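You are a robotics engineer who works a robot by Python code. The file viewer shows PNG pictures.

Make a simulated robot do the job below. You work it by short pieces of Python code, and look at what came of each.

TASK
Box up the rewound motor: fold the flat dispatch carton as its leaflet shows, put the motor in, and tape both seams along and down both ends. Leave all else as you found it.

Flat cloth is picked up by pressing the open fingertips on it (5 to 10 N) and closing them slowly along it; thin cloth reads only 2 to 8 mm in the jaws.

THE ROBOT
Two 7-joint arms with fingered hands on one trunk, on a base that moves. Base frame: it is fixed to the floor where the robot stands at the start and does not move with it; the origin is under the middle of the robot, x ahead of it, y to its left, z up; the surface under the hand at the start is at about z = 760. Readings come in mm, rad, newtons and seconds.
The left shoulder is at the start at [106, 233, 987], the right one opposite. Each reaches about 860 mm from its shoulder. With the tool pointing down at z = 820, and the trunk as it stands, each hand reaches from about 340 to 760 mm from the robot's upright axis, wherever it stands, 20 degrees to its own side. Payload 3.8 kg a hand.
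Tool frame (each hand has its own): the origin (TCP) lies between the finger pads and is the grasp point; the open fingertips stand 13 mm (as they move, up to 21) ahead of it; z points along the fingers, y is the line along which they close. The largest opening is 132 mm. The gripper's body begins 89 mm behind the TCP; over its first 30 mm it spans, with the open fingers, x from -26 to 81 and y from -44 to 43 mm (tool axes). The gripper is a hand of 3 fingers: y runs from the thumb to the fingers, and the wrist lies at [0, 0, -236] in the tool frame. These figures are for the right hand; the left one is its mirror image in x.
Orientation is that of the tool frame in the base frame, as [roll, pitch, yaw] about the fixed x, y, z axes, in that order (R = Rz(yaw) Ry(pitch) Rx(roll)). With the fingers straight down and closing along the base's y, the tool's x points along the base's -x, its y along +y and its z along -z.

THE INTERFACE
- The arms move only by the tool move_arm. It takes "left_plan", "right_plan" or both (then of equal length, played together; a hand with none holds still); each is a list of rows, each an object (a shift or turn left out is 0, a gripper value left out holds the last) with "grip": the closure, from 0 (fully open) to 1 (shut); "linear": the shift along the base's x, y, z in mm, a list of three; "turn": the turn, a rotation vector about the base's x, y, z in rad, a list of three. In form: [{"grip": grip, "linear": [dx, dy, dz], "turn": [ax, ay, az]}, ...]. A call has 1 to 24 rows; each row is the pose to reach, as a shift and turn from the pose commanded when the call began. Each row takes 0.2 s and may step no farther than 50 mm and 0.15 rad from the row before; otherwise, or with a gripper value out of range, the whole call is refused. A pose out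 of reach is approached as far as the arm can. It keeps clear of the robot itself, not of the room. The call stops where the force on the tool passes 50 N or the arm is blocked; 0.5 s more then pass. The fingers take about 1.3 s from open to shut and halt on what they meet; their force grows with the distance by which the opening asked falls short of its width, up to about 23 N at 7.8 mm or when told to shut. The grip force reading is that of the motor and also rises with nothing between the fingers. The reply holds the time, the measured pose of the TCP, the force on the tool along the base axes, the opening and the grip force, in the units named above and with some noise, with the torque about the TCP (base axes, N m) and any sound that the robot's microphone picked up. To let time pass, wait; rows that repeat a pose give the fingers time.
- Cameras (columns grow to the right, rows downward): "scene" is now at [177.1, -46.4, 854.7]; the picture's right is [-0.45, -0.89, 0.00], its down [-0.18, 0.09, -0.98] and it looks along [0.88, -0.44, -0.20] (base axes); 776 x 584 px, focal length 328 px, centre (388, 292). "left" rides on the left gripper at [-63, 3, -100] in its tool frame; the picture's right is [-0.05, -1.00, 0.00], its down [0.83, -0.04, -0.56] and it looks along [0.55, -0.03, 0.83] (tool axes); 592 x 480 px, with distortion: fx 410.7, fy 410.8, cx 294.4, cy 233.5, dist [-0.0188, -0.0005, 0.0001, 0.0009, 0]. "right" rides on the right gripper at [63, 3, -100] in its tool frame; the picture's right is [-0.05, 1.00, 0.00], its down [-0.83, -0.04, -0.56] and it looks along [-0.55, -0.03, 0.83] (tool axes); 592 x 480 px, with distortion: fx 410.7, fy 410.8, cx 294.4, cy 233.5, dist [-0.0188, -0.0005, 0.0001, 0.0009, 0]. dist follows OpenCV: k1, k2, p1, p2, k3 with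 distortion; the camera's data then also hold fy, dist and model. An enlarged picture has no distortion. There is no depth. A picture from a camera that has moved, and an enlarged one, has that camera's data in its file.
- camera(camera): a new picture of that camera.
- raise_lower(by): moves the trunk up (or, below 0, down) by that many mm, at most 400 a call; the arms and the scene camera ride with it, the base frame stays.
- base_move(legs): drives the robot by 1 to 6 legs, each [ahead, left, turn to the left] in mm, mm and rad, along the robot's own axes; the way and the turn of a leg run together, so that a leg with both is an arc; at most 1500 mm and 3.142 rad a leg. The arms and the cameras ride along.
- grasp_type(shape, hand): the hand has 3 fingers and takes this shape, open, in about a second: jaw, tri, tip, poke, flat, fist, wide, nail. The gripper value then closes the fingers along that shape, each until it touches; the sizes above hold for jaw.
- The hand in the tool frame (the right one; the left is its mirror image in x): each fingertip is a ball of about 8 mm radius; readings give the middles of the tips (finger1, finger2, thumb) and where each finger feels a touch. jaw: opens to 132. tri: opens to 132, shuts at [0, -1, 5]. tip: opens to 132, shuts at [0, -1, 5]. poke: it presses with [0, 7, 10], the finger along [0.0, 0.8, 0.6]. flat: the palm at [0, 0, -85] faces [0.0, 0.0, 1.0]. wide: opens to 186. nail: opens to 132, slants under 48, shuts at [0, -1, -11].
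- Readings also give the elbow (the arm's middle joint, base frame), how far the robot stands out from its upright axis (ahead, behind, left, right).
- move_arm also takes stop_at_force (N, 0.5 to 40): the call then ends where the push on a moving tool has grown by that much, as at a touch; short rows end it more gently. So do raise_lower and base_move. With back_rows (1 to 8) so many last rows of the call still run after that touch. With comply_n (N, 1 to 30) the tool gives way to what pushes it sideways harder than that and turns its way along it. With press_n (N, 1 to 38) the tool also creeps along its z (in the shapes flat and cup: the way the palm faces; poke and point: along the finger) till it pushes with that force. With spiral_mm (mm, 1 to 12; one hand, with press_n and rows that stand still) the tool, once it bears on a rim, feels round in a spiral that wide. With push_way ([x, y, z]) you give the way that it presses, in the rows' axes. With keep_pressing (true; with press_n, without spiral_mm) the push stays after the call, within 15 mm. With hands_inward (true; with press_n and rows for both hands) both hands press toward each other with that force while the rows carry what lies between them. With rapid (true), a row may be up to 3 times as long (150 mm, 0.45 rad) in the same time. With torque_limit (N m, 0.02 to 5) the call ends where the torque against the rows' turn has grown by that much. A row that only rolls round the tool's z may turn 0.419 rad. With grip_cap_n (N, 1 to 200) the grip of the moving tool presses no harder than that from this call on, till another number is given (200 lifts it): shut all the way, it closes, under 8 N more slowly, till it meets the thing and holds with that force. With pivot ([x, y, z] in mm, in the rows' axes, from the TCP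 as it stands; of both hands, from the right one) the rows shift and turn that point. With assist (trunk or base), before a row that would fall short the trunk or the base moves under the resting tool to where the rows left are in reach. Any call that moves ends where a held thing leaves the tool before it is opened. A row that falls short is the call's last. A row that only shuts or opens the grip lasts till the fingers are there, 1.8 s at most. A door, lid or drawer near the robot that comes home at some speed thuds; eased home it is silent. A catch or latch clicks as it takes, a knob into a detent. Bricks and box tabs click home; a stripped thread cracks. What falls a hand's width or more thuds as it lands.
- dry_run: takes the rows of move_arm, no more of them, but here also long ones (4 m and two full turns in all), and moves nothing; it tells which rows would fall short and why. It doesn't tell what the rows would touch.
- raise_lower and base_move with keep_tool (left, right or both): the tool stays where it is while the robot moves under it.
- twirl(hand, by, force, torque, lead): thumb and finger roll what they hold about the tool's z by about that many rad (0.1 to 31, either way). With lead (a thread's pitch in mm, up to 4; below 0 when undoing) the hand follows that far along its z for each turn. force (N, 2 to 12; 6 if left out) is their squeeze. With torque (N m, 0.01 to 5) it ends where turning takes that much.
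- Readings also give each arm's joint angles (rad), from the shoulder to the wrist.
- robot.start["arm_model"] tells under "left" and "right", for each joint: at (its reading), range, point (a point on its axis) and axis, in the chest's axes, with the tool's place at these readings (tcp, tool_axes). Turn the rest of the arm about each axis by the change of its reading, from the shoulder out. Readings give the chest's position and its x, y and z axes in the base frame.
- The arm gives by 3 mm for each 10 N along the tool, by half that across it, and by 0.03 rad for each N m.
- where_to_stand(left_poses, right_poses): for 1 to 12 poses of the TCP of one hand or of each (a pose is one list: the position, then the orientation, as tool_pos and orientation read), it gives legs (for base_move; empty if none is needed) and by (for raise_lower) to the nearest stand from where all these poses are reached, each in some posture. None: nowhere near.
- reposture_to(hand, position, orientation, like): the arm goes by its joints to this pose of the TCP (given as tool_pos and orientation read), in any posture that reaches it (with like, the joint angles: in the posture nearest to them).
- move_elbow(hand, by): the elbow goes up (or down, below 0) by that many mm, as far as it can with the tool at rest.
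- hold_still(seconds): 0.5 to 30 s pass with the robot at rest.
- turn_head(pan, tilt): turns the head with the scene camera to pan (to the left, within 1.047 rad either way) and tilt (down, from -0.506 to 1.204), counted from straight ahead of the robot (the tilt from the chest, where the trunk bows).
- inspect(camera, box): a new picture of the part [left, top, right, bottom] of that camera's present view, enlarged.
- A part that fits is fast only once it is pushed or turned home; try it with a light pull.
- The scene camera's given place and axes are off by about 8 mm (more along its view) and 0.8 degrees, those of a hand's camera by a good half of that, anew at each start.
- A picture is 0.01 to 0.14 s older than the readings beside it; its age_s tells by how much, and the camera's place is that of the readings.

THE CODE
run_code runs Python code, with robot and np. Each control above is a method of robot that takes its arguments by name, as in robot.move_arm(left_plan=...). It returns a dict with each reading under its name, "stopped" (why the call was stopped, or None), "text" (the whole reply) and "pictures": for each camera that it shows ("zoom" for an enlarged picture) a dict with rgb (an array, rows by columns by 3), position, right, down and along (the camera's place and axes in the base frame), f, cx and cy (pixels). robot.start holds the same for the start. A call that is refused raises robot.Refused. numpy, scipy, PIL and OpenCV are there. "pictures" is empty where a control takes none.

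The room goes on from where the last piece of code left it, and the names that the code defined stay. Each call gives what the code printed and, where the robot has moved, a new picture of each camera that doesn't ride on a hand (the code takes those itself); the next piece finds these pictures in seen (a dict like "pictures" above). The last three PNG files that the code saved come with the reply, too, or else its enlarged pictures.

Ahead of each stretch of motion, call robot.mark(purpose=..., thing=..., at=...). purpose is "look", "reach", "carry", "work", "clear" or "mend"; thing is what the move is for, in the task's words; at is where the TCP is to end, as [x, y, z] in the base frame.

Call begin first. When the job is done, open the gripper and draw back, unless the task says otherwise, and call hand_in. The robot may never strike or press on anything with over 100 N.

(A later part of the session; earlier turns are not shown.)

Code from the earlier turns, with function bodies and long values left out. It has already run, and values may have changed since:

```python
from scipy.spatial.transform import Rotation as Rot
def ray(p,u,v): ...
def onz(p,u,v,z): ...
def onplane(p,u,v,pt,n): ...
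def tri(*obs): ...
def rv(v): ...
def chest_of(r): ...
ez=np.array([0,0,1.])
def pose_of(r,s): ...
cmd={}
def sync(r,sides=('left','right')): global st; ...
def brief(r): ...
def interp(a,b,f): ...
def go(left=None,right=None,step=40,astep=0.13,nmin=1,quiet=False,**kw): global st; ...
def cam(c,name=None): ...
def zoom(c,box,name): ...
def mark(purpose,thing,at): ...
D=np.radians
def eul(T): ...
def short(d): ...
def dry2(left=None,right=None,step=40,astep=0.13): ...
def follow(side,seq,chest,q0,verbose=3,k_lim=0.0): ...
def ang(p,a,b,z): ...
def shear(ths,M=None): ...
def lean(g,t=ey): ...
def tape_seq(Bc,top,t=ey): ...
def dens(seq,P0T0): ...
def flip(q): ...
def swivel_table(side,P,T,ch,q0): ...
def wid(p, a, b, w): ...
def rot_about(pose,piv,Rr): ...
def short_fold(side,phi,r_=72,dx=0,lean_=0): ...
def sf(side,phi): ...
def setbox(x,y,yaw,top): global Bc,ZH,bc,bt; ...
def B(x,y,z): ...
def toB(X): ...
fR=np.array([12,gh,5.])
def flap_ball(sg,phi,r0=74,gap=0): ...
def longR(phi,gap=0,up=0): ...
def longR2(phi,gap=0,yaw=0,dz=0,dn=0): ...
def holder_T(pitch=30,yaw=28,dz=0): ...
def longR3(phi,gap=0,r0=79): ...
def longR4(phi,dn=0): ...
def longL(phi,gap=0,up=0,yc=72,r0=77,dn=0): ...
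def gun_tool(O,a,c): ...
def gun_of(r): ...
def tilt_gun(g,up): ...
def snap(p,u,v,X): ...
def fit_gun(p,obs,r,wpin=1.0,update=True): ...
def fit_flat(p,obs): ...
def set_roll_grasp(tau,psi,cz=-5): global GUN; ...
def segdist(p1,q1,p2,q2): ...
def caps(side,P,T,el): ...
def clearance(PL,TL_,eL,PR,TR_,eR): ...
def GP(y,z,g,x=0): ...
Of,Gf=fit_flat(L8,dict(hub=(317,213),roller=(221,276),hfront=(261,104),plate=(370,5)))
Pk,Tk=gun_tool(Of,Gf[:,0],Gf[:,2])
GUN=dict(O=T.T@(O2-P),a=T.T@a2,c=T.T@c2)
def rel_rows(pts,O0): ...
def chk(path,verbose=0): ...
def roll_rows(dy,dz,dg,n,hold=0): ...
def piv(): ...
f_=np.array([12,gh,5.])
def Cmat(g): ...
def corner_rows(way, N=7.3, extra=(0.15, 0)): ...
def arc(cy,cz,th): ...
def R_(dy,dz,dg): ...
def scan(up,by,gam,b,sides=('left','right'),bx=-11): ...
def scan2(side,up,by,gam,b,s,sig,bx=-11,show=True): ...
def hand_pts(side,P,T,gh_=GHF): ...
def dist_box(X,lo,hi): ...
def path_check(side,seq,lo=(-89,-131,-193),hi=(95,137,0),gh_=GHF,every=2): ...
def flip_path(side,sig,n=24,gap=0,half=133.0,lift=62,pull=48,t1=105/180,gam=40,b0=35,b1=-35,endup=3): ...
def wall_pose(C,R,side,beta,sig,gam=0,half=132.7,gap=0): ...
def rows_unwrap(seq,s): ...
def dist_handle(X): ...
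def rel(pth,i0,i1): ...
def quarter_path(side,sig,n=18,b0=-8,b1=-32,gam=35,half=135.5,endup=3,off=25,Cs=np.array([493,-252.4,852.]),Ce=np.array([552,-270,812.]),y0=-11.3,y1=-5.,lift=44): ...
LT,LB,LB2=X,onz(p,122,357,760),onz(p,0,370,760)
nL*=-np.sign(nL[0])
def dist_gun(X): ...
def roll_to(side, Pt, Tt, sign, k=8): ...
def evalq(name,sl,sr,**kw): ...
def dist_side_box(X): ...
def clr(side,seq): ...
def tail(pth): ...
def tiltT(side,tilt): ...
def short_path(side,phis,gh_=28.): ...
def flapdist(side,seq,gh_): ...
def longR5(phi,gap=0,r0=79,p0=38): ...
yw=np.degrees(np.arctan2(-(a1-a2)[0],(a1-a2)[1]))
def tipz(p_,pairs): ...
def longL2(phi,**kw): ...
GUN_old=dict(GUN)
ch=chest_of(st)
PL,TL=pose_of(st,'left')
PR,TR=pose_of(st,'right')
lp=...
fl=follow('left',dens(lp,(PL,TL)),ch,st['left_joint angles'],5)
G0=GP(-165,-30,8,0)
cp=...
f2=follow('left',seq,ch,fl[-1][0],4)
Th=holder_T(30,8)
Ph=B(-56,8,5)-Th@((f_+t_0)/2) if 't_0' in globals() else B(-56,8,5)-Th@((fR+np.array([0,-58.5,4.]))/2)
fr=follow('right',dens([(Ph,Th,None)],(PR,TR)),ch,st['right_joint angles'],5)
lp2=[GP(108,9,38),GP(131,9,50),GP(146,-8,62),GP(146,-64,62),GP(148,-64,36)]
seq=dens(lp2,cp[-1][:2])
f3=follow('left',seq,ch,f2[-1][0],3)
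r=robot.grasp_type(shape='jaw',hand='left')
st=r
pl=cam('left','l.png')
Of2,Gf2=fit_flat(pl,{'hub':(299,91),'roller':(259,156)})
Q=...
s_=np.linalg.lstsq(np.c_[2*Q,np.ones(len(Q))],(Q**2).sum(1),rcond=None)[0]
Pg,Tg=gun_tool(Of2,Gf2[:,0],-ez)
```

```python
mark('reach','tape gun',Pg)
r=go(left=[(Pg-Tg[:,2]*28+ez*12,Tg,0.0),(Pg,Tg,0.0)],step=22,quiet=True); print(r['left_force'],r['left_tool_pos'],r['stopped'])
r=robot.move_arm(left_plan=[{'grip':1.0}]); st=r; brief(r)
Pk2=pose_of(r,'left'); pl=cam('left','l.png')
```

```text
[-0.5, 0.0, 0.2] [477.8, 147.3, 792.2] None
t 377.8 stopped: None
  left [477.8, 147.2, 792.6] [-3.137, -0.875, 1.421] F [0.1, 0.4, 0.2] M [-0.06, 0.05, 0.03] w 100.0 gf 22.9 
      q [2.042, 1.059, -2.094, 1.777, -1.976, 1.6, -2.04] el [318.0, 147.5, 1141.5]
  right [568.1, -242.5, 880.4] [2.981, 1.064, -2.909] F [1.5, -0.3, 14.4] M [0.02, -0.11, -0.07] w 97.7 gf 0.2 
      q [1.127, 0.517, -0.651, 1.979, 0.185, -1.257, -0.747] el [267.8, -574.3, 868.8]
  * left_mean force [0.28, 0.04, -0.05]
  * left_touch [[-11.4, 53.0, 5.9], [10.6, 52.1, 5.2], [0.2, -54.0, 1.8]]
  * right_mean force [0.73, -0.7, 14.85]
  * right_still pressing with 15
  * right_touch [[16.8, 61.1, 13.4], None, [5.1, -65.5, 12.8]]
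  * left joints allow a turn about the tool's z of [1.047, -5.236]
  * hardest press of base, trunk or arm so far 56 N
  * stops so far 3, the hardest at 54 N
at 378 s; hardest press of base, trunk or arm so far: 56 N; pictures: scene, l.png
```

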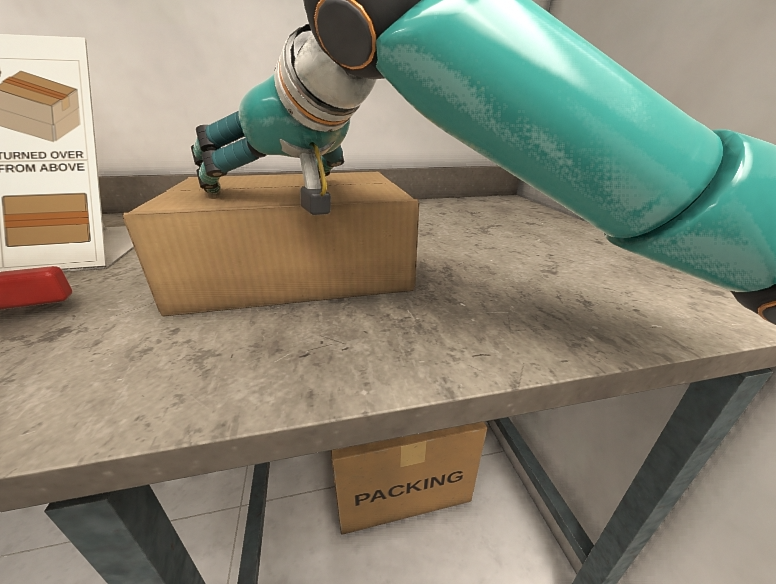

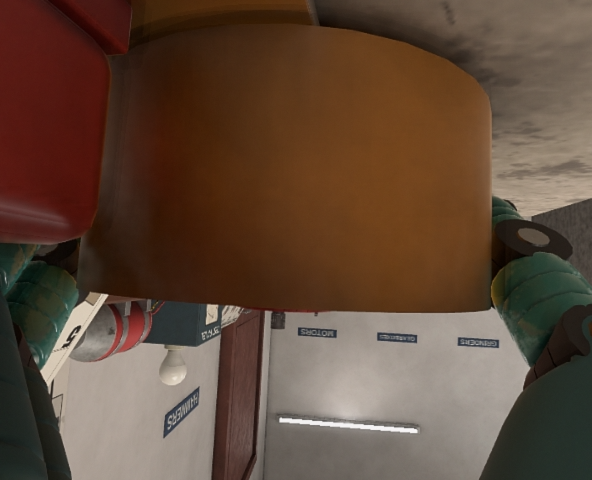

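```python
def set_gun_rot(deg):
    global GUN
    set_roll_grasp(50,15); Rr=rv([0,D(deg),0]); c0=np.array([0,0,4.])
    GUN=dict(O=c0+Rr@(GUN['O']-c0),a=Rr@GUN['a'],c=Rr@GUN['c'])
for dg in (3.5,-3.5):
    set_gun_rot(dg); print(dg,GUN['a'],GUN['O'])
print('first side',GUN_old['a'],GUN_old['O'])
best=min((3.5,-3.5),key=lambda dg:(set_gun_rot(dg),np.linalg.norm(GUN['a']-GUN_old['a']))[1]); set_gun_rot(best)
Pg,Tg=cmd['left']; XS=2.5
G0=GP(-168,-25,8,XS)
cp=[(Pg+ez*55,Tg,None),(np.array([475,90,930.]),interp((Pg,Tg),G0[:2],0.35)[1],None),(np.array([535,10,1020.]),GP(0,0,28)[1],None),GP(20,112,16,8),GP(-120,100,10,8),GP(-172,50,8,XS),G0]
b_t=np.cross(GUN['c'],GUN['a']); PR,TR=pose_of(st,'right'); HR=hand_pts('right',PR,TR,57.5)
for P,T,*_ in dens(cp,(Pg,Tg))[::3]:
    O=P+T@GUN['O']; He=P+T@(GUN['O']+298*GUN['a']+38*b_t); Om=O-25*(T@GUN['c'])
    print('roller',toB(O).round(),'handle',He.round(),'leaflet',round(min((He-LB)@nL,(O-LB)@nL)),'box',round(min(dist_box(He,(-92,-133,-108),(92,133,0))-22,dist_box(O,(-92,-133,-108),(92,133,0))-28)),'rhand',round(min(np.linalg.norm(Om-X)-r_ for X,r_ in HR.values())-30))
print(short(dry2(left=cp)))
```

```text
3.5 [-0.66  0.26 -0.7 ] [79.62 32.35 92.25]
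-3.5 [-0.57  0.26 -0.78] [ 68.27  32.35 101.3 ]
first side [-0.67  0.25 -0.7 ] [76.16 34.34 81.53]
roller [-59. 522. -46.] handle [524. -35. 804.] leaflet 112 box 67 rhand 409
roller [-75. 507.  -3.] handle [547. -47. 894.] leaflet 137 box 61 rhand 395
roller [-96. 477.  15.] handle [569. -49. 990.] leaflet 166 box 123 rhand 372
roller [-102.  444.   15.] handle [ 588.  -25. 1066.] leaflet 190 box 201 rhand 344
roller [-96. 404.   8.] handle [ 596.   16. 1122.] leaflet 192 box 243 rhand 306
roller [-81. 357.   7.] handle [ 588.   60. 1159.] leaflet 177 box 196 rhand 256
roller [-57. 306.  15.] handle [ 565.  100. 1175.] leaflet 159 box 145 rhand 198
roller [-30. 241.  37.] handle [ 549.   81. 1188.] leaflet 145 box 86 rhand 126
roller [-14. 146.  68.] handle [ 561.  -37. 1227.] leaflet 145 box 42 rhand 36
roller [  3.  52. 101.] handle [ 572. -155. 1265.] leaflet 145 box 73 rhand 24
roller [  8. -50. 106.] handle [ 573. -280. 1273.] leaflet 140 box 78 rhand 10
roller [   5. -146.   75.] handle [ 565. -397. 1243.] leaflet 124 box 48 rhand 63
roller [   2. -168.  -25.] handle [ 561. -424. 1143.] leaflet 75 box 7 rhand 82
every row is in reach
at 378 s; hardest press of base, trunk or arm so far: 56 N; pictures: scene
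```

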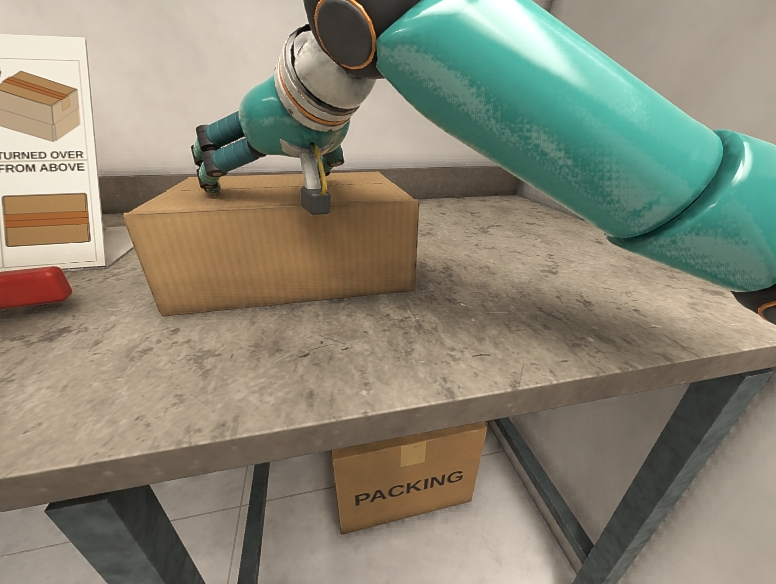

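```python
cp=[(Pg+ez*55,Tg,None),(np.array([475,90,930.]),interp((Pg,Tg),G0[:2],0.35)[1],None),(np.array([540,10,1030.]),GP(0,0,28)[1],None),GP(20,115,16,16),GP(-115,108,10,14),GP(-172,50,8,XS),G0]
mark('carry','tape gun, to the start of the second seam',G0[0])
r=go(left=cp,step=38)
print(toB(gun_of(r)[0]))
z1=zoom('scene',[375,140,495,230],'z1.png'); z2=zoom('left',[90,250,290,420],'z2.png')
```

```text
t 386.4 stopped: None
  left [555.4, -475.6, 960.5] [2.978, 0.753, 2.984] F [-0.2, 0.9, -3.4] M [-0.02, 0.04, 0.0] w 98.2 gf 22.9 
      q [2.421, -0.03, -1.691, 0.873, -1.815, 1.307, -0.157] el [293.1, -209.2, 1171.5]
  right [567.3, -243.1, 880.0] [2.979, 1.061, -2.91] F [0.6, -1.1, 14.9] M [0.13, -0.04, 0.03] w 97.9 gf 0.0 
      q [1.131, 0.517, -0.649, 1.981, 0.19, -1.258, -0.749] el [267.5, -577.1, 868.7]
  * left_touch [[-11.0, 51.5, 5.9], [11.2, 51.0, 5.3], [-0.1, -54.4, 2.3]]
  * right_still pressing with 15
  * right_touch [[15.9, 60.6, 13.8], None, [5.5, -65.8, 10.9]]
  * left joints allow a turn about the tool's z of [2.793, -3.316]
  * hardest press of base, trunk or arm so far 56 N
  * stops so far 3, the hardest at 54 N
[   4.64 -169.57  -24.51]
at 386 s; hardest press of base, trunk or arm so far: 56 N; pictures: scene, z1.png, z2.png
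```

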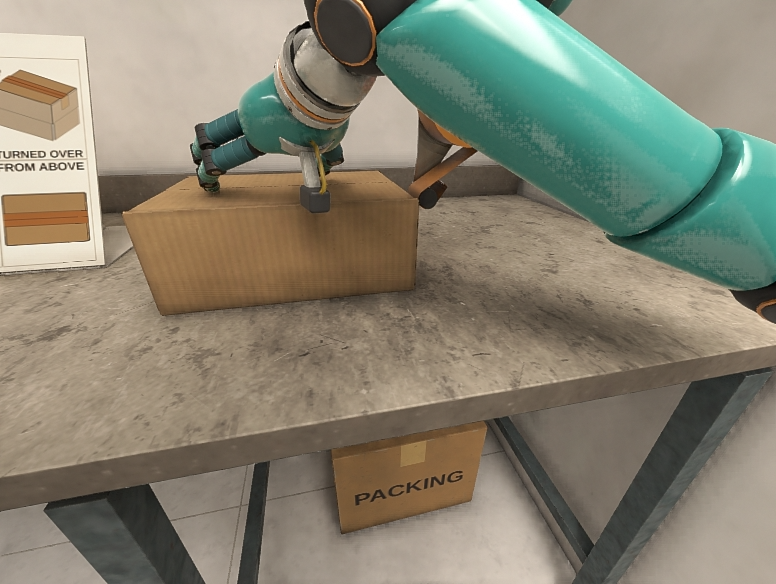

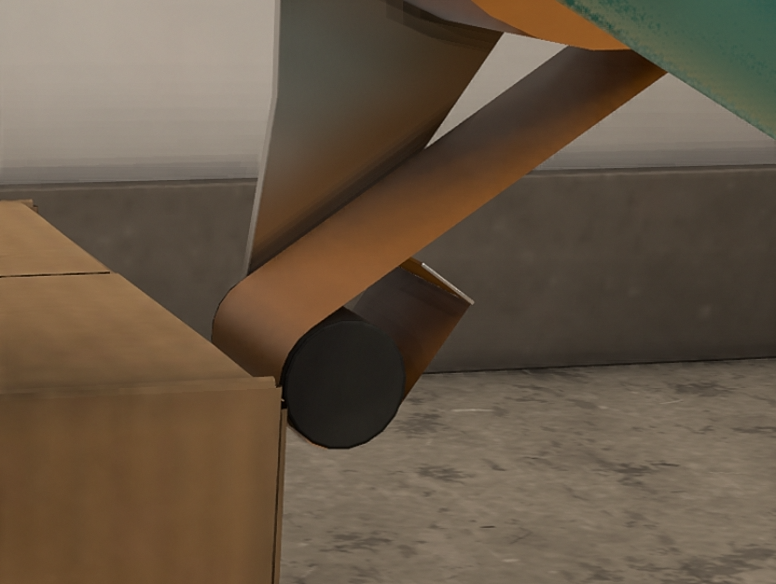

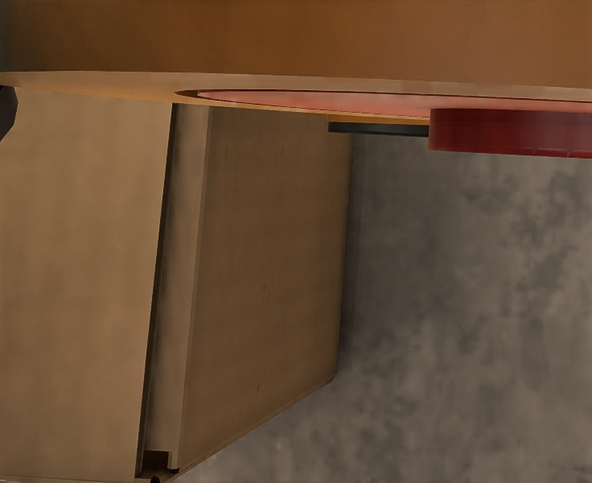

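```python
X,e=tri((z1,284,385),(z2,329,128)); print('roller front near',toB(X).round(1),e); xs=toB(X)[0]
Cn=toB(onplane(z1,344,384,B(xs,0,0),bc)); print('centre near',Cn.round(1),'front far',toB(onplane(z1,213,325,B(xs+50,0,0),bc)).round(1),'blade',toB(onplane(z1,473,304,B(xs,0,0),bc)).round(1))
O,a,c=gun_of(st); print('model near',toB(O-25*c).round(1),'c',(c@bc).round(3),(c@bt).round(3),c[2].round(3))
X,e=tri((z1,273,377),(z2,136,477)); print('flap near corner',toB(X).round(1),e)
X,e=tri((z1,284,408),(z2,178,470)); print('wall near corner',toB(X).round(1),e)
for z in (-3,-4.5): print('flap end',toB(onz(z2,173,104,868+z)).round(1),toB(onz(z2,136,470,868+z)).round(1),'seam end',toB(onz(z1,110,272,868+z)).round(1),'far corner',toB(onz(z1,33,200,868+z)).round(1))
print('wall edge',toB(onz(z2,212,106,860)).round(1),toB(onz(z2,180,465,860)).round(1),'wall foot',toB(onz(z2,333,378,760)).round(1),toB(onz(z2,353,140,760)).round(1))
```

```text
roller front near [ -23.2 -155.3  -21.4] [0.4, 0.4]
centre near [ -23.2 -166.8  -21.7] front far [  26.8 -154.5  -20.1] blade [ -23.2 -191.4   -7.9]
model near [ -20.4 -169.5  -24.5] c 1.0 -0.004 0.0
flap near corner [ -86.3 -132.    -4.3] [1.4, 1.4]
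wall near corner [ -85.9 -135.6  -10. ] [0.1, 0.1]
flap end [ -20.2 -131.6   -3. ] [ -84.4 -131.1   -3. ] seam end [  -4.  -125.5   -3. ] far corner [  85.3 -127.7   -3. ]
flap end [ -20.1 -130.9   -4.5] [ -84.9 -130.4   -4.5] seam end [   4.2 -127.3   -4.5] far corner [  95.3 -129.6   -4.5]
wall edge [ -20.2 -137.    -8. ] [ -84.5 -136.9   -8. ] wall foot [ -87.7 -134.2 -108. ] [ -25.3 -135.3 -108. ]
at 386 s; hardest press of base, trunk or arm so far: 56 N; pictures: none, as the robot has not moved
```

```python
P,T=pose_of(st,'left'); GUN['O']=T.T@(B(1.8,-166.8,-21.5)-P)
cen=B(0,-3.7,0); setbox(cen[0],cen[1],yw,864); XS=2.5
path=[GP(-152,-48,6,XS),GP(-144,-60,5,XS)]
chk(path+[GP(-138,-60,5,XS),GP(-138,-5,5,XS)]); d=dry2(left=path+[GP(-138,-60,5,XS),GP(-138,-5,5,XS),GP(-74,9,6,XS)]); print(short(d))
mark('work','tape the second seam: stick the tape on the end wall',path[-1][0])
r=go(left=path,step=18,quiet=True); print(r['stopped'],r['left_force'],toB(gun_of(r)[0]))
rows=[R_(k,0,0) for k in (1.5,3,4.5)]+[R_(4.5,0,0)]*9
r=robot.move_arm(left_plan=rows,press_n=8,push_way=list(map(float,bt))); sync(r,('left',)); brief(r)
print(toB(gun_of(r)[0]))
z1=zoom('scene',[375,150,495,260],'z1.png'); z2=zoom('left',[120,250,300,400],'z2.png')
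```

```text
minclear (23, 'fore', 'wrist') last (64, 'fore', 'wrist') q [ 2.44  0.01 -1.7   0.93 -1.8   1.35 -0.18] err 0.001
every row is in reach
None [0.0, 0.0, -4.5] [   1.15 -146.51  -60.34]
t 390.2 stopped: None
  left [555.4, -456.9, 915.1] [2.943, 0.741, 2.957] F [0.0, -7.8, -4.3] M [-0.79, -0.01, 0.07] w 97.2 gf 22.8 
      q [2.361, 0.007, -1.749, 0.981, -1.861, 1.281, -0.08] el [308.8, -197.0, 1159.6]
  right [567.4, -243.5, 880.0] [2.976, 1.062, -2.908] F [0.7, 0.0, 14.6] M [0.1, -0.06, 0.1] w 98.0 gf 0.1 
      q [1.131, 0.517, -0.649, 1.979, 0.19, -1.258, -0.749] el [267.5, -577.1, 868.7]
  * left_mean force [-0.09, -6.38, -3.73]
  * left_touch [[-10.6, 49.7, 6.3], [11.4, 49.6, 4.8], [0.3, -56.1, 1.0]]
  * right_mean force [-0.02, -0.78, 14.74]
  * right_still pressing with 15
  * right_touch [[15.8, 61.1, 14.3], None, [5.3, -64.3, 12.3]]
  * left joints allow a turn about the tool's z of [2.793, -3.316]
  * heard rip
  * hardest press of base, trunk or arm so far 56 N
  * stops so far 3, the hardest at 54 N
[   0.23 -141.36  -61.55]
at 390 s; hardest press of base, trunk or arm so far: 56 N; pictures: scene, z1.png, z2.png
```

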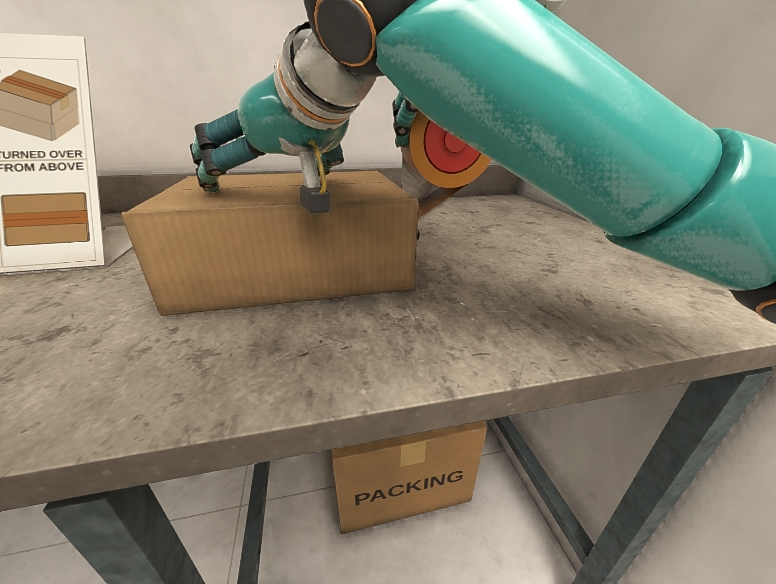

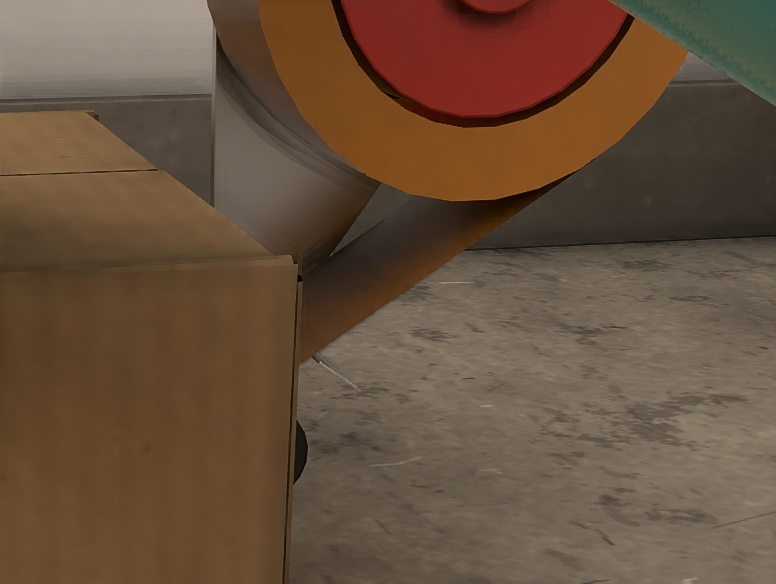

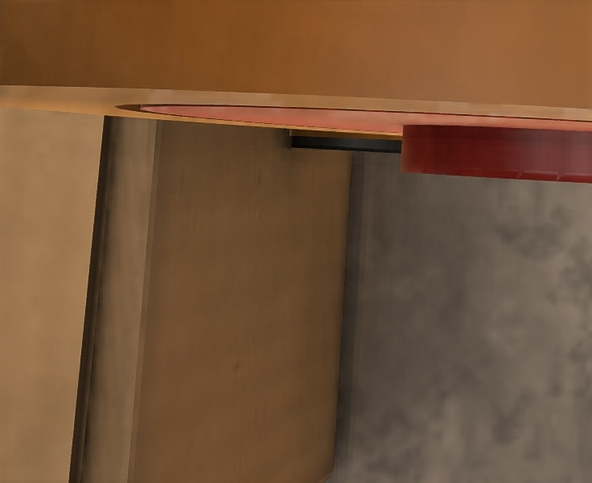

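```python
mark('work','tape the second seam: up the wall, round the edge',GP(-108,11,5,XS)[0])
r=robot.move_arm(left_plan=[{'linear':[float(v) for v in ez*53.5*i/9+bc*1.5*i/9]} for i in range(1,10)],press_n=7.8,push_way=list(map(float,bt))); sync(r,('left',))
print(r['left_force'],r['left_torque'],toB(gun_of(r)[0]),r.get('heard'),r['stopped'])
if not r['stopped']:
    pts=[(0,4.5),(0,8),(1,10.5),(5,13),(9,14),(15,14),(21,14),(21,14)]
    r=robot.move_arm(left_plan=[R_(y,z,0) for y,z in pts]); sync(r,('left',)); brief(r)
    print(toB(gun_of(r)[0]))
z1=zoom('scene',[335,130,455,220],'z1.png'); z2=zoom('left',[120,250,340,420],'z2.png')
```

```text
[-0.6, -7.6, -5.0] [-0.86, 0.04, 0.07] [   0.87 -138.54   -9.52] snap, rip, rip None
t 394.4 stopped: None
  left [560.5, -428.9, 986.3] [2.894, 0.742, 2.926] F [0.2, -1.7, 3.0] M [0.25, -0.1, -0.01] w 97.3 gf 23.1 
      q [2.461, 0.124, -1.695, 1.07, -1.805, 1.361, -0.161] el [310.3, -171.3, 1200.9]
  right [567.1, -243.0, 880.1] [2.981, 1.061, -2.911] F [0.2, -1.4, 15.1] M [0.13, -0.02, 0.02] w 98.8 gf 0.1 
      q [1.131, 0.515, -0.651, 1.979, 0.188, -1.26, -0.749] el [267.2, -573.3, 866.6]
  * left_touch [[-10.3, 51.7, 5.7], [10.5, 52.7, 3.0], [0.7, -54.3, 1.0]]
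  * right_still pressing with 15
  * right_touch [[15.7, 59.8, 13.8], None, [4.9, -65.2, 13.5]]
  * left joints allow a turn about the tool's z of [2.793, -3.491]
  * heard rip
  * hardest press of base, trunk or arm so far 56 N
  * stops so far 3, the hardest at 54 N
[   4.82 -109.2    11.6 ]
at 394 s; hardest press of base, trunk or arm so far: 56 N; pictures: scene, z1.png, z2.png
```

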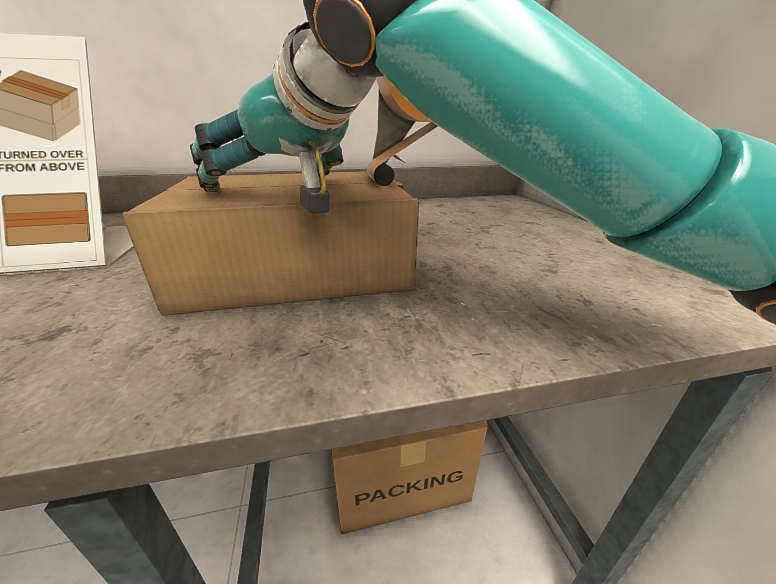

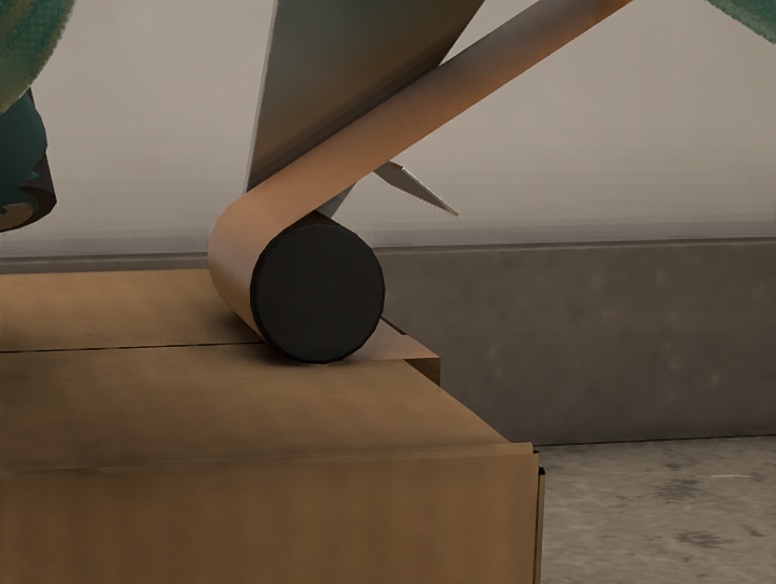

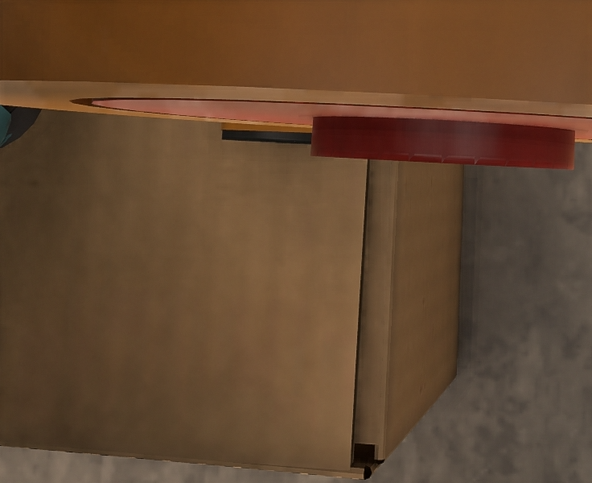

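```python
mark('work','tape the second seam: along the seam',GP(-74,11,7,XS)[0])
rows=roll_rows(34,0,2,6,1)
for i,x in enumerate(rows): x['linear']=[float(v) for v in np.array(x['linear'])-bc*min(1,(i+1)/6)*1.0]
r=robot.move_arm(left_plan=rows,pivot=piv(),press_n=7.3,push_way=[0,0,-1]); sync(r,('left',)); brief(r)
print(toB(gun_of(r)[0]))
z1=zoom('scene',[315,130,435,220],'z1.png')
Th=holder_T(30,8); t_0=np.array([0,-58.5,4.]); Ph=B(-56,8,9)-Th@((fR+t_0)/2)
PR,TR=pose_of(st,'right'); print(toB(PR+TR@fR),toB(PR+TR@t_0))
rp=[(PR+ez*9,TR,None),interp((PR+ez*9+bt*6,TR),(Ph+ez*8,Th),0.55)+(None,),(Ph+ez*6,Th,None),(Ph,Th,None)]
fr=follow('right',dens(rp,(PR,TR)),chest_of(st),st['right_joint angles'],2); print(short(dry2(right=rp))); print((Ph-236*Th[:,2]).round(),cam('scene')['position'])
```

```text
t 396.0 stopped: None
  left [558.8, -392.6, 988.4] [2.932, 0.747, 2.956] F [0.3, -0.6, 4.1] M [0.27, -0.1, -0.03] w 97.9 gf 23.1 
      q [2.461, 0.274, -1.702, 1.286, -1.834, 1.346, -0.068] el [325.5, -128.4, 1219.9]
  right [567.3, -243.4, 880.0] [2.983, 1.064, -2.909] F [0.3, -1.3, 13.9] M [0.04, -0.09, -0.06] w 98.4 gf 0.0 
      q [1.131, 0.515, -0.651, 1.979, 0.185, -1.262, -0.747] el [267.2, -573.3, 866.6]
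  * left_touch [[-11.0, 53.5, 6.1], [10.5, 52.1, 3.4], [-0.5, -54.3, 2.3]]
  * right_still pressing with 15
  * right_touch [[16.6, 61.2, 12.9], None, [4.5, -64.1, 13.5]]
  * left joints allow a turn about the tool's z of [2.967, -3.491]
  * heard rip
  * hardest press of base, trunk or arm so far 56 N
  * stops so far 3, the hardest at 54 N
[  1.46 -76.16  12.15]
[-23.61  72.94   7.52] [ 27.57 -31.83   9.6 ]
    right 0 [ 1.14  0.52 -0.64  1.99  0.2  -1.28 -0.75] [ 268. -573.  873.] 
    right 2 [ 1.12  0.42 -0.7   2.08 -0.01 -1.53 -0.61] [ 261. -544.  856.] 
    right 4 [ 1.11  0.35 -0.75  2.12 -0.16 -1.72 -0.53] [ 255. -522.  846.] 
    right 5 [ 1.1   0.35 -0.76  2.11 -0.16 -1.7  -0.52] [ 252. -524.  844.] 
every row is in reach
[ 306. -274.  998.] [ 152.  -276.1  939.8]
at 396 s; hardest press of base, trunk or arm so far: 56 N; pictures: scene, z1.png
```

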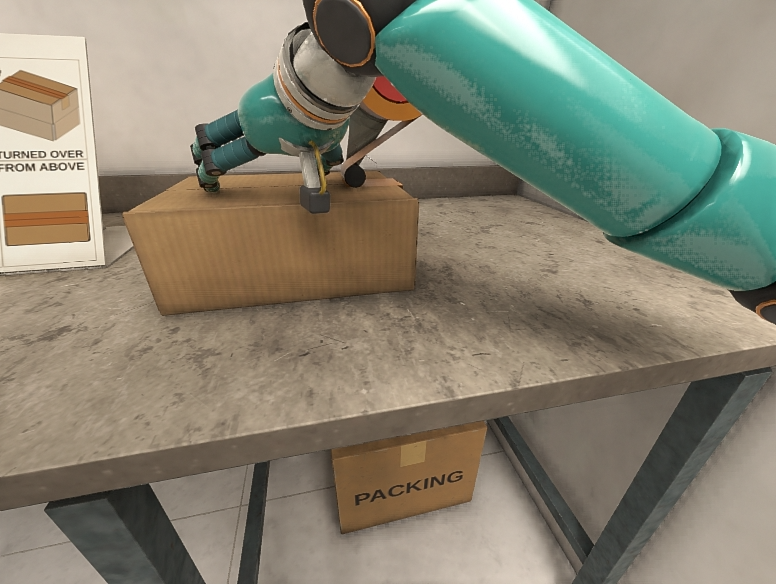

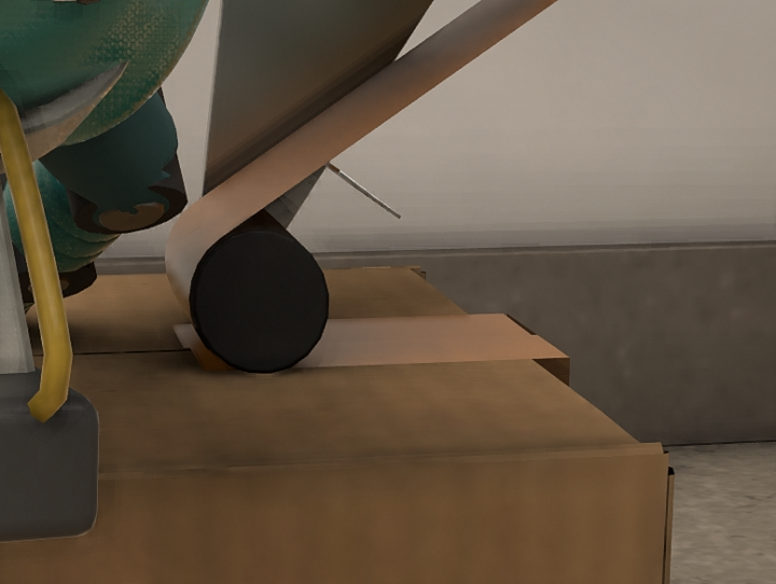

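```python
mark('work','hold the carton by its near flap, clear of the seam',Ph)
r=robot.move_arm(right_plan=[{'linear':[0,0,v]} for v in (6.,12.,18.)]); sync(r,('right',))
PR,TR=cmd['right']; print(toB(PR+TR@fR),toB(PR+TR@t_0),r['right_force'],r['left_force'])
if abs(r['right_force'][2])<2.5:
    Th=holder_T(30,8,1.5); Ph=B(-55,8,9.5)-Th@((fR+t_0)/2)
    rp=[interp((PR+bt*6,TR),(Ph+ez*8,Th),0.55)+(None,),(Ph+ez*6,Th,None),(Ph,Th,None)]
    r=go(right=rp,step=20,quiet=True); print(r['right_force'],r['left_force'],r['stopped'])
    r=robot.move_arm(right_plan=[{'linear':[0,0,0]}]*6,press_n=14,push_way=[0,0,-1],keep_pressing=True); sync(r,('right',))
brief(r); PR,TR=pose_of(r,'right'); print(toB(PR+TR@fR),toB(PR+TR@t_0)); pr=cam('right','r.png')
```

```text
[-24.09  73.38  16.74] [ 27.52 -31.19  18.74] [-0.7, 0.0, -0.7] [-1.0, -0.7, 4.4]
[-1.0, 0.3, 3.9] [0.2, -1.0, 4.8] None
t 399.9 stopped: None
  left [559.2, -392.3, 986.8] [2.93, 0.747, 2.955] F [-0.4, -0.9, 5.3] M [0.34, -0.12, -0.03] w 97.9 gf 23.2 
      q [2.461, 0.272, -1.703, 1.285, -1.833, 1.347, -0.068] el [325.4, -131.9, 1223.4]
  right [509.4, -252.9, 880.2] [2.979, 1.052, 3.053] F [0.3, -0.3, 12.3] M [-0.07, -0.1, 0.11] w 99.1 gf 0.1 
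      q [1.11, 0.36, -0.77, 2.115, -0.169, -1.698, -0.524] el [252.8, -524.1, 845.0]
  * left_mean force [0.19, -0.67, 4.03]
  * left_touch [[-11.5, 53.1, 6.1], [10.5, 51.7, 3.8], [0.1, -54.3, 2.4]]
  * right_mean force [0.23, -0.49, 12.32]
  * right_still pressing with 14
  * right_touch [[15.4, 60.8, 14.5], None, [4.5, -63.8, 13.3]]
  * right joints allow a turn about the tool's z of [1.92, -3.491]
  * hardest press of base, trunk or arm so far 56 N
  * stops so far 3, the hardest at 54 N
[-63.42  66.16   7.95] [-47.51 -49.36   9.55]
at 400 s; hardest press of base, trunk or arm so far: 56 N; pictures: scene, r.png
```

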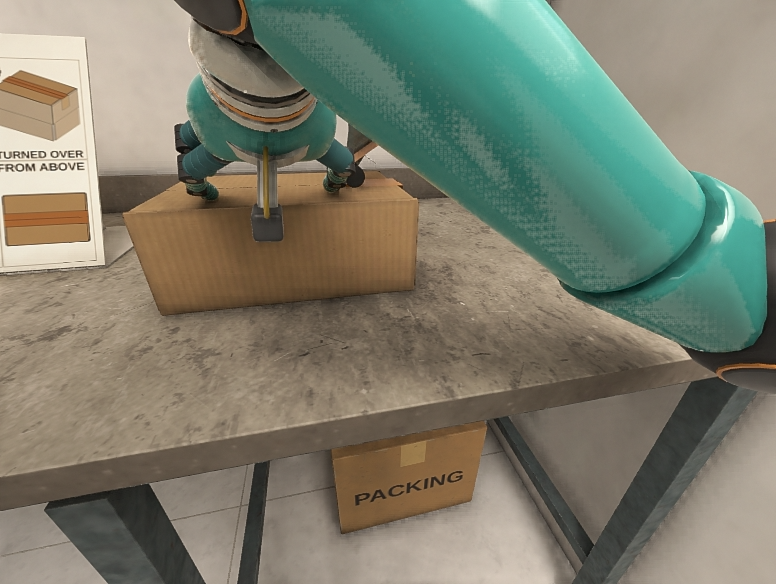

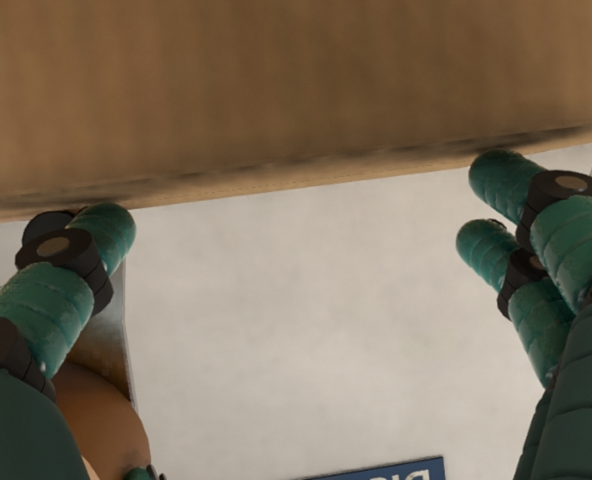

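```python
O,a,c=gun_of(st); g0=np.degrees(np.arctan2(a@bt,a[2])); print(g0,toB(O))
rows=roll_rows(178,0,38-g0,20,1)
print(short(robot.dry_run(left_plan=rows,pivot=piv()))) if False else None
mark('work','tape the second seam: along the seam',GP(102,11,38,XS)[0])
r=robot.move_arm(left_plan=rows,pivot=piv(),press_n=7.5,push_way=[0,0,-1]); sync(r,('left',)); brief(r)
O,a,c=gun_of(st); print(toB(O),np.degrees(np.arctan2(a@bt,a[2])))
z1=zoom('scene',[90,110,250,230],'z1.png'); z2=zoom('left',[115,270,255,435],'z2.png')
```

```text
6.1355842029173076 [  1.85 -75.68  10.62]
t 404.5 stopped: None
  left [569.2, -147.2, 997.4] [-2.586, 0.68, -2.816] F [-0.2, -0.1, 2.0] M [-0.23, -0.05, 0.01] w 97.9 gf 22.0 
      q [2.19, 1.297, -1.597, 2.044, -2.042, 0.833, 0.077] el [269.4, 189.1, 1198.6]
  right [508.4, -253.0, 880.2] [2.984, 1.048, 3.056] F [-1.1, 0.9, 14.6] M [-0.23, -0.08, -0.04] w 99.2 gf 0.1 
      q [1.112, 0.358, -0.771, 2.114, -0.173, -1.702, -0.524] el [256.1, -522.9, 846.2]
  * left_touch [[-10.3, 53.2, 6.3], [11.1, 51.7, 3.5], [0.0, -53.8, 0.7]]
  * right_still pressing with 14
  * right_touch [[16.0, 61.3, 14.6], None, [5.1, -65.0, 13.5]]
  * left joints allow a turn about the tool's z of [3.665, -3.142]
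  * heard rip, rip, rip
  * hardest press of base, trunk or arm so far 56 N
  * stops so far 3, the hardest at 54 N
[ 1.99 99.74 10.28] 39.21281979113882
at 405 s; hardest press of base, trunk or arm so far: 56 N; pictures: scene, z1.png, z2.png
```

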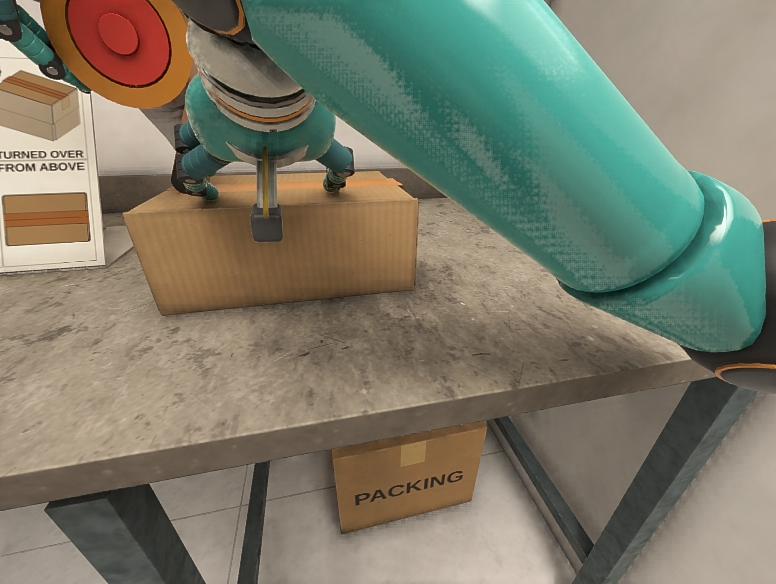

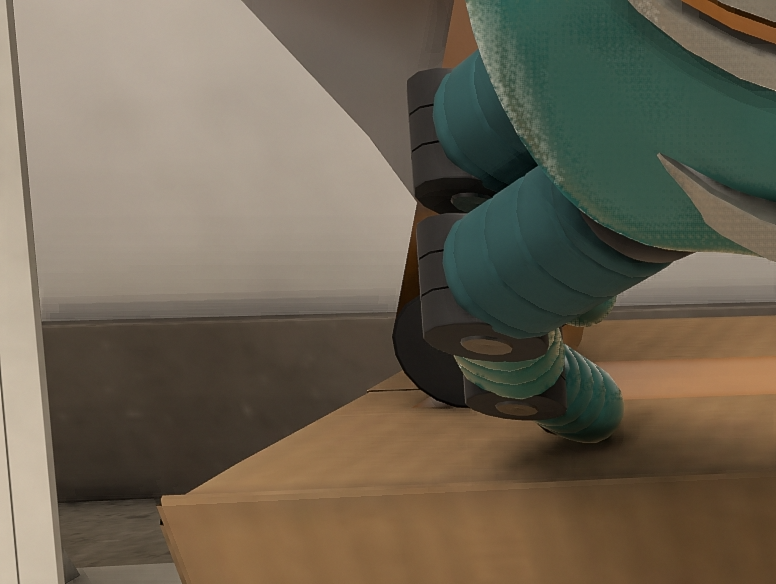

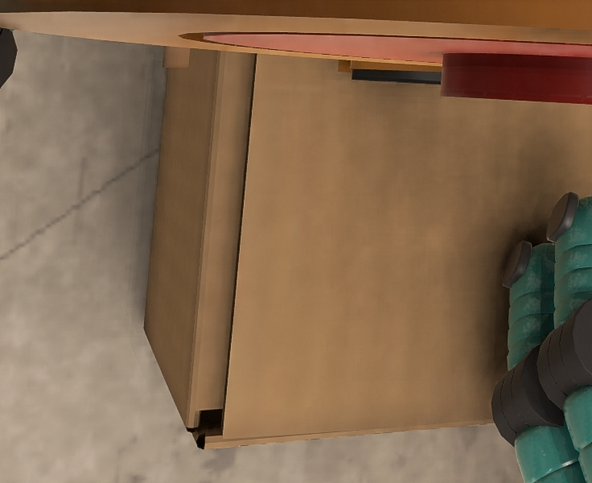

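```python
fe=toB(onz(z2,257,56,863.5))[1]+0.1; we=toB(onz(z2,219,54,859))[1]+0.2
o,d=ray(z2,352,76); X=onz(z2,352,76,864+11.8); sl_=(d@bt)/(-d[2]); ry=toB(X)[1]-12.3*np.sqrt(1+sl_**2); print(fe,we,ry,toB(X))
g0=39.2; zt=-0.5
ys=np.linspace(ry,fe,5)
m=np.array([(fe+we)/2,(zt-5)/2]); hv=np.array([we-fe,-5-zt])/2; hl=np.linalg.norm(hv); nn=np.array([-hv[1],hv[0]])/hl; cc=m+nn*np.sqrt(12.3**2-hl**2)
way=[(ys[i],zt+12.3,0,g0+(50-g0)*i/4) for i in range(5)]+[arc(fe,zt,20)+(52,),arc(fe,zt,38)+(54,),(cc[0],cc[1],32,56),arc(we,-5,35)+(58,),arc(we,-5,55)+(60,),arc(we,-5,73)+(61,),arc(we,-5,90)+(62,),(we+12.3,-10,90,62),(we+12.3,-14,90,62)]
rows=corner_rows(way,extra=(0.4,0))
for x in rows[-1:]: print(np.round(x['linear'],1))
mark('work','tape the second seam: over the far edge on to the end wall',GP(146,-14,62,XS)[0])
r=robot.move_arm(left_plan=rows,pivot=piv()); sync(r,('left',)); brief(r)
O,a,c=gun_of(st); print(toB(O),np.degrees(np.arctan2(a@bt,a[2])))
z1=zoom('scene',[50,110,250,260],'z1.png'); z2=zoom('left',[120,240,330,440],'z2.png')
```

```text
128.26635824552625 134.77387909921782 99.90077387772432 [-22.86 112.57  11.8 ]
[  1.5  36.9 -19.9]
t 407.7 stopped: None
  left [572.3, -57.6, 961.6] [-2.174, 0.5, -2.579] F [-2.4, 7.6, 4.3] M [0.14, -0.07, 0.06] w 97.9 gf 22.9 
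      q [1.909, 1.59, -1.595, 2.011, -1.887, 0.26, -0.098] el [198.9, 256.0, 1158.6]
  right [508.5, -252.7, 880.2] [2.982, 1.048, 3.056] F [-0.2, -2.1, 14.4] M [-0.16, -0.11, 0.04] w 99.1 gf 0.2 
      q [1.11, 0.358, -0.77, 2.114, -0.171, -1.7, -0.524] el [255.2, -528.3, 844.0]
  * left_touch [[-11.4, 55.2, 4.7], [11.0, 54.0, 3.8], [-0.4, -51.8, 0.8]]
  * right_still pressing with 14
  * right_touch [[15.9, 60.6, 13.7], None, [3.9, -65.2, 12.8]]
  * left joints allow a turn about the tool's z of [4.014, -3.142]
  * heard rip, rip
  * hardest press of base, trunk or arm so far 56 N
  * stops so far 3, the hardest at 54 N
[  1.94 144.37 -10.28] 61.27961878696015
at 408 s; hardest press of base, trunk or arm so far: 56 N; pictures: scene, z1.png, z2.png
```

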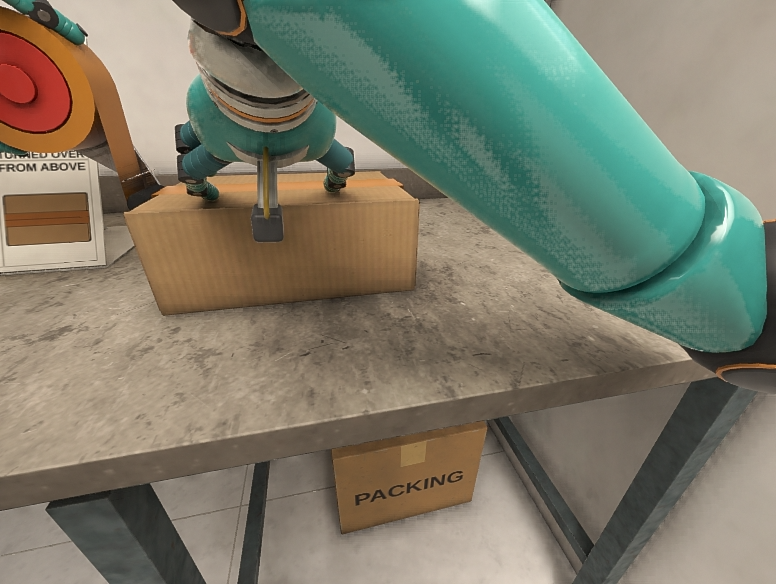

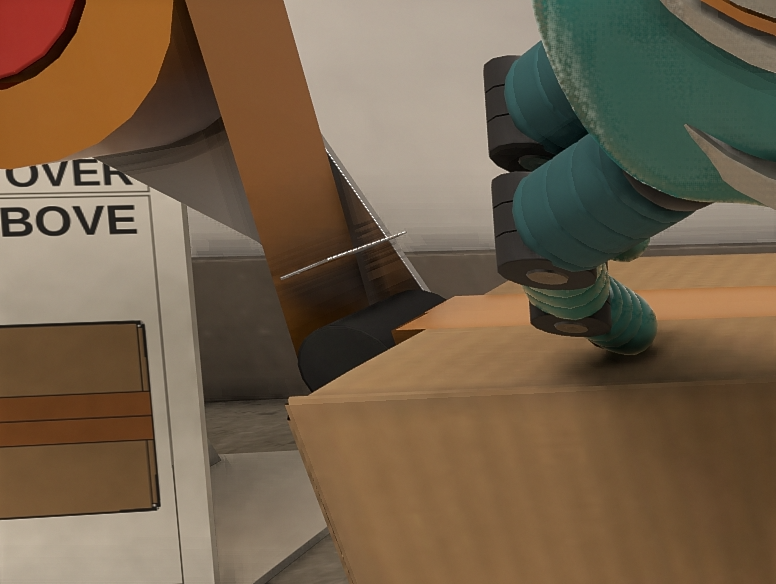

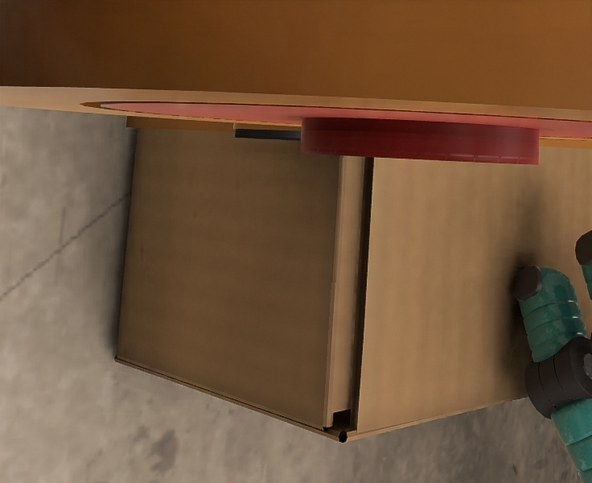

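```python
mark('work','tape the second seam: down the end wall',GP(146,-68,62,XS)[0])
rows=[R_(1,-3,0),R_(1.8,-7,0)]+[R_(1.8,-7-6*i,0) for i in range(1,9)]; rows+=[rows[-1]]*2
r=robot.move_arm(left_plan=rows,press_n=7.5,push_way=list(map(float,-bt))); sync(r,('left',)); brief(r)
O,a,c=gun_of(st); print(toB(O),np.degrees(np.arctan2(a@bt,a[2])))
z1=zoom('scene',[50,110,250,260],'z1.png'); z2=zoom('left',[120,240,330,440],'z2.png')
```

```text
t 410.3 stopped: None
  left [572.1, -55.5, 902.1] [-2.192, 0.498, -2.583] F [0.3, 6.8, -2.1] M [0.43, -0.05, 0.1] w 98.7 gf 23.3 
      q [1.662, 1.531, -1.459, 1.983, -2.199, 0.237, 0.105] el [208.0, 260.7, 1123.5]
  right [508.6, -252.8, 880.2] [2.982, 1.048, 3.056] F [-1.4, -0.5, 14.5] M [-0.23, -0.1, -0.08] w 99.0 gf 0.1 
      q [1.11, 0.358, -0.77, 2.115, -0.171, -1.702, -0.524] el [255.2, -525.3, 845.5]
  * left_mean force [0.42, 6.79, -1.71]
  * left_touch [[-11.1, 55.2, 4.2], [10.6, 54.4, 1.9], [-1.0, -49.8, -0.6]]
  * right_mean force [-1.05, -1.18, 14.57]
  * right_still pressing with 14
  * right_touch [[15.7, 61.1, 14.2], None, [5.3, -65.3, 12.7]]
  * left joints allow a turn about the tool's z of [3.84, -4.538]
  * heard rip, snap, rip
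  * hardest press of base, trunk or arm so far 56 N
  * stops so far 3, the hardest at 54 N
[  0.79 147.76 -70.54] 60.59613335698859
at 410 s; hardest press of base, trunk or arm so far: 56 N; pictures: scene, z1.png, z2.png
```

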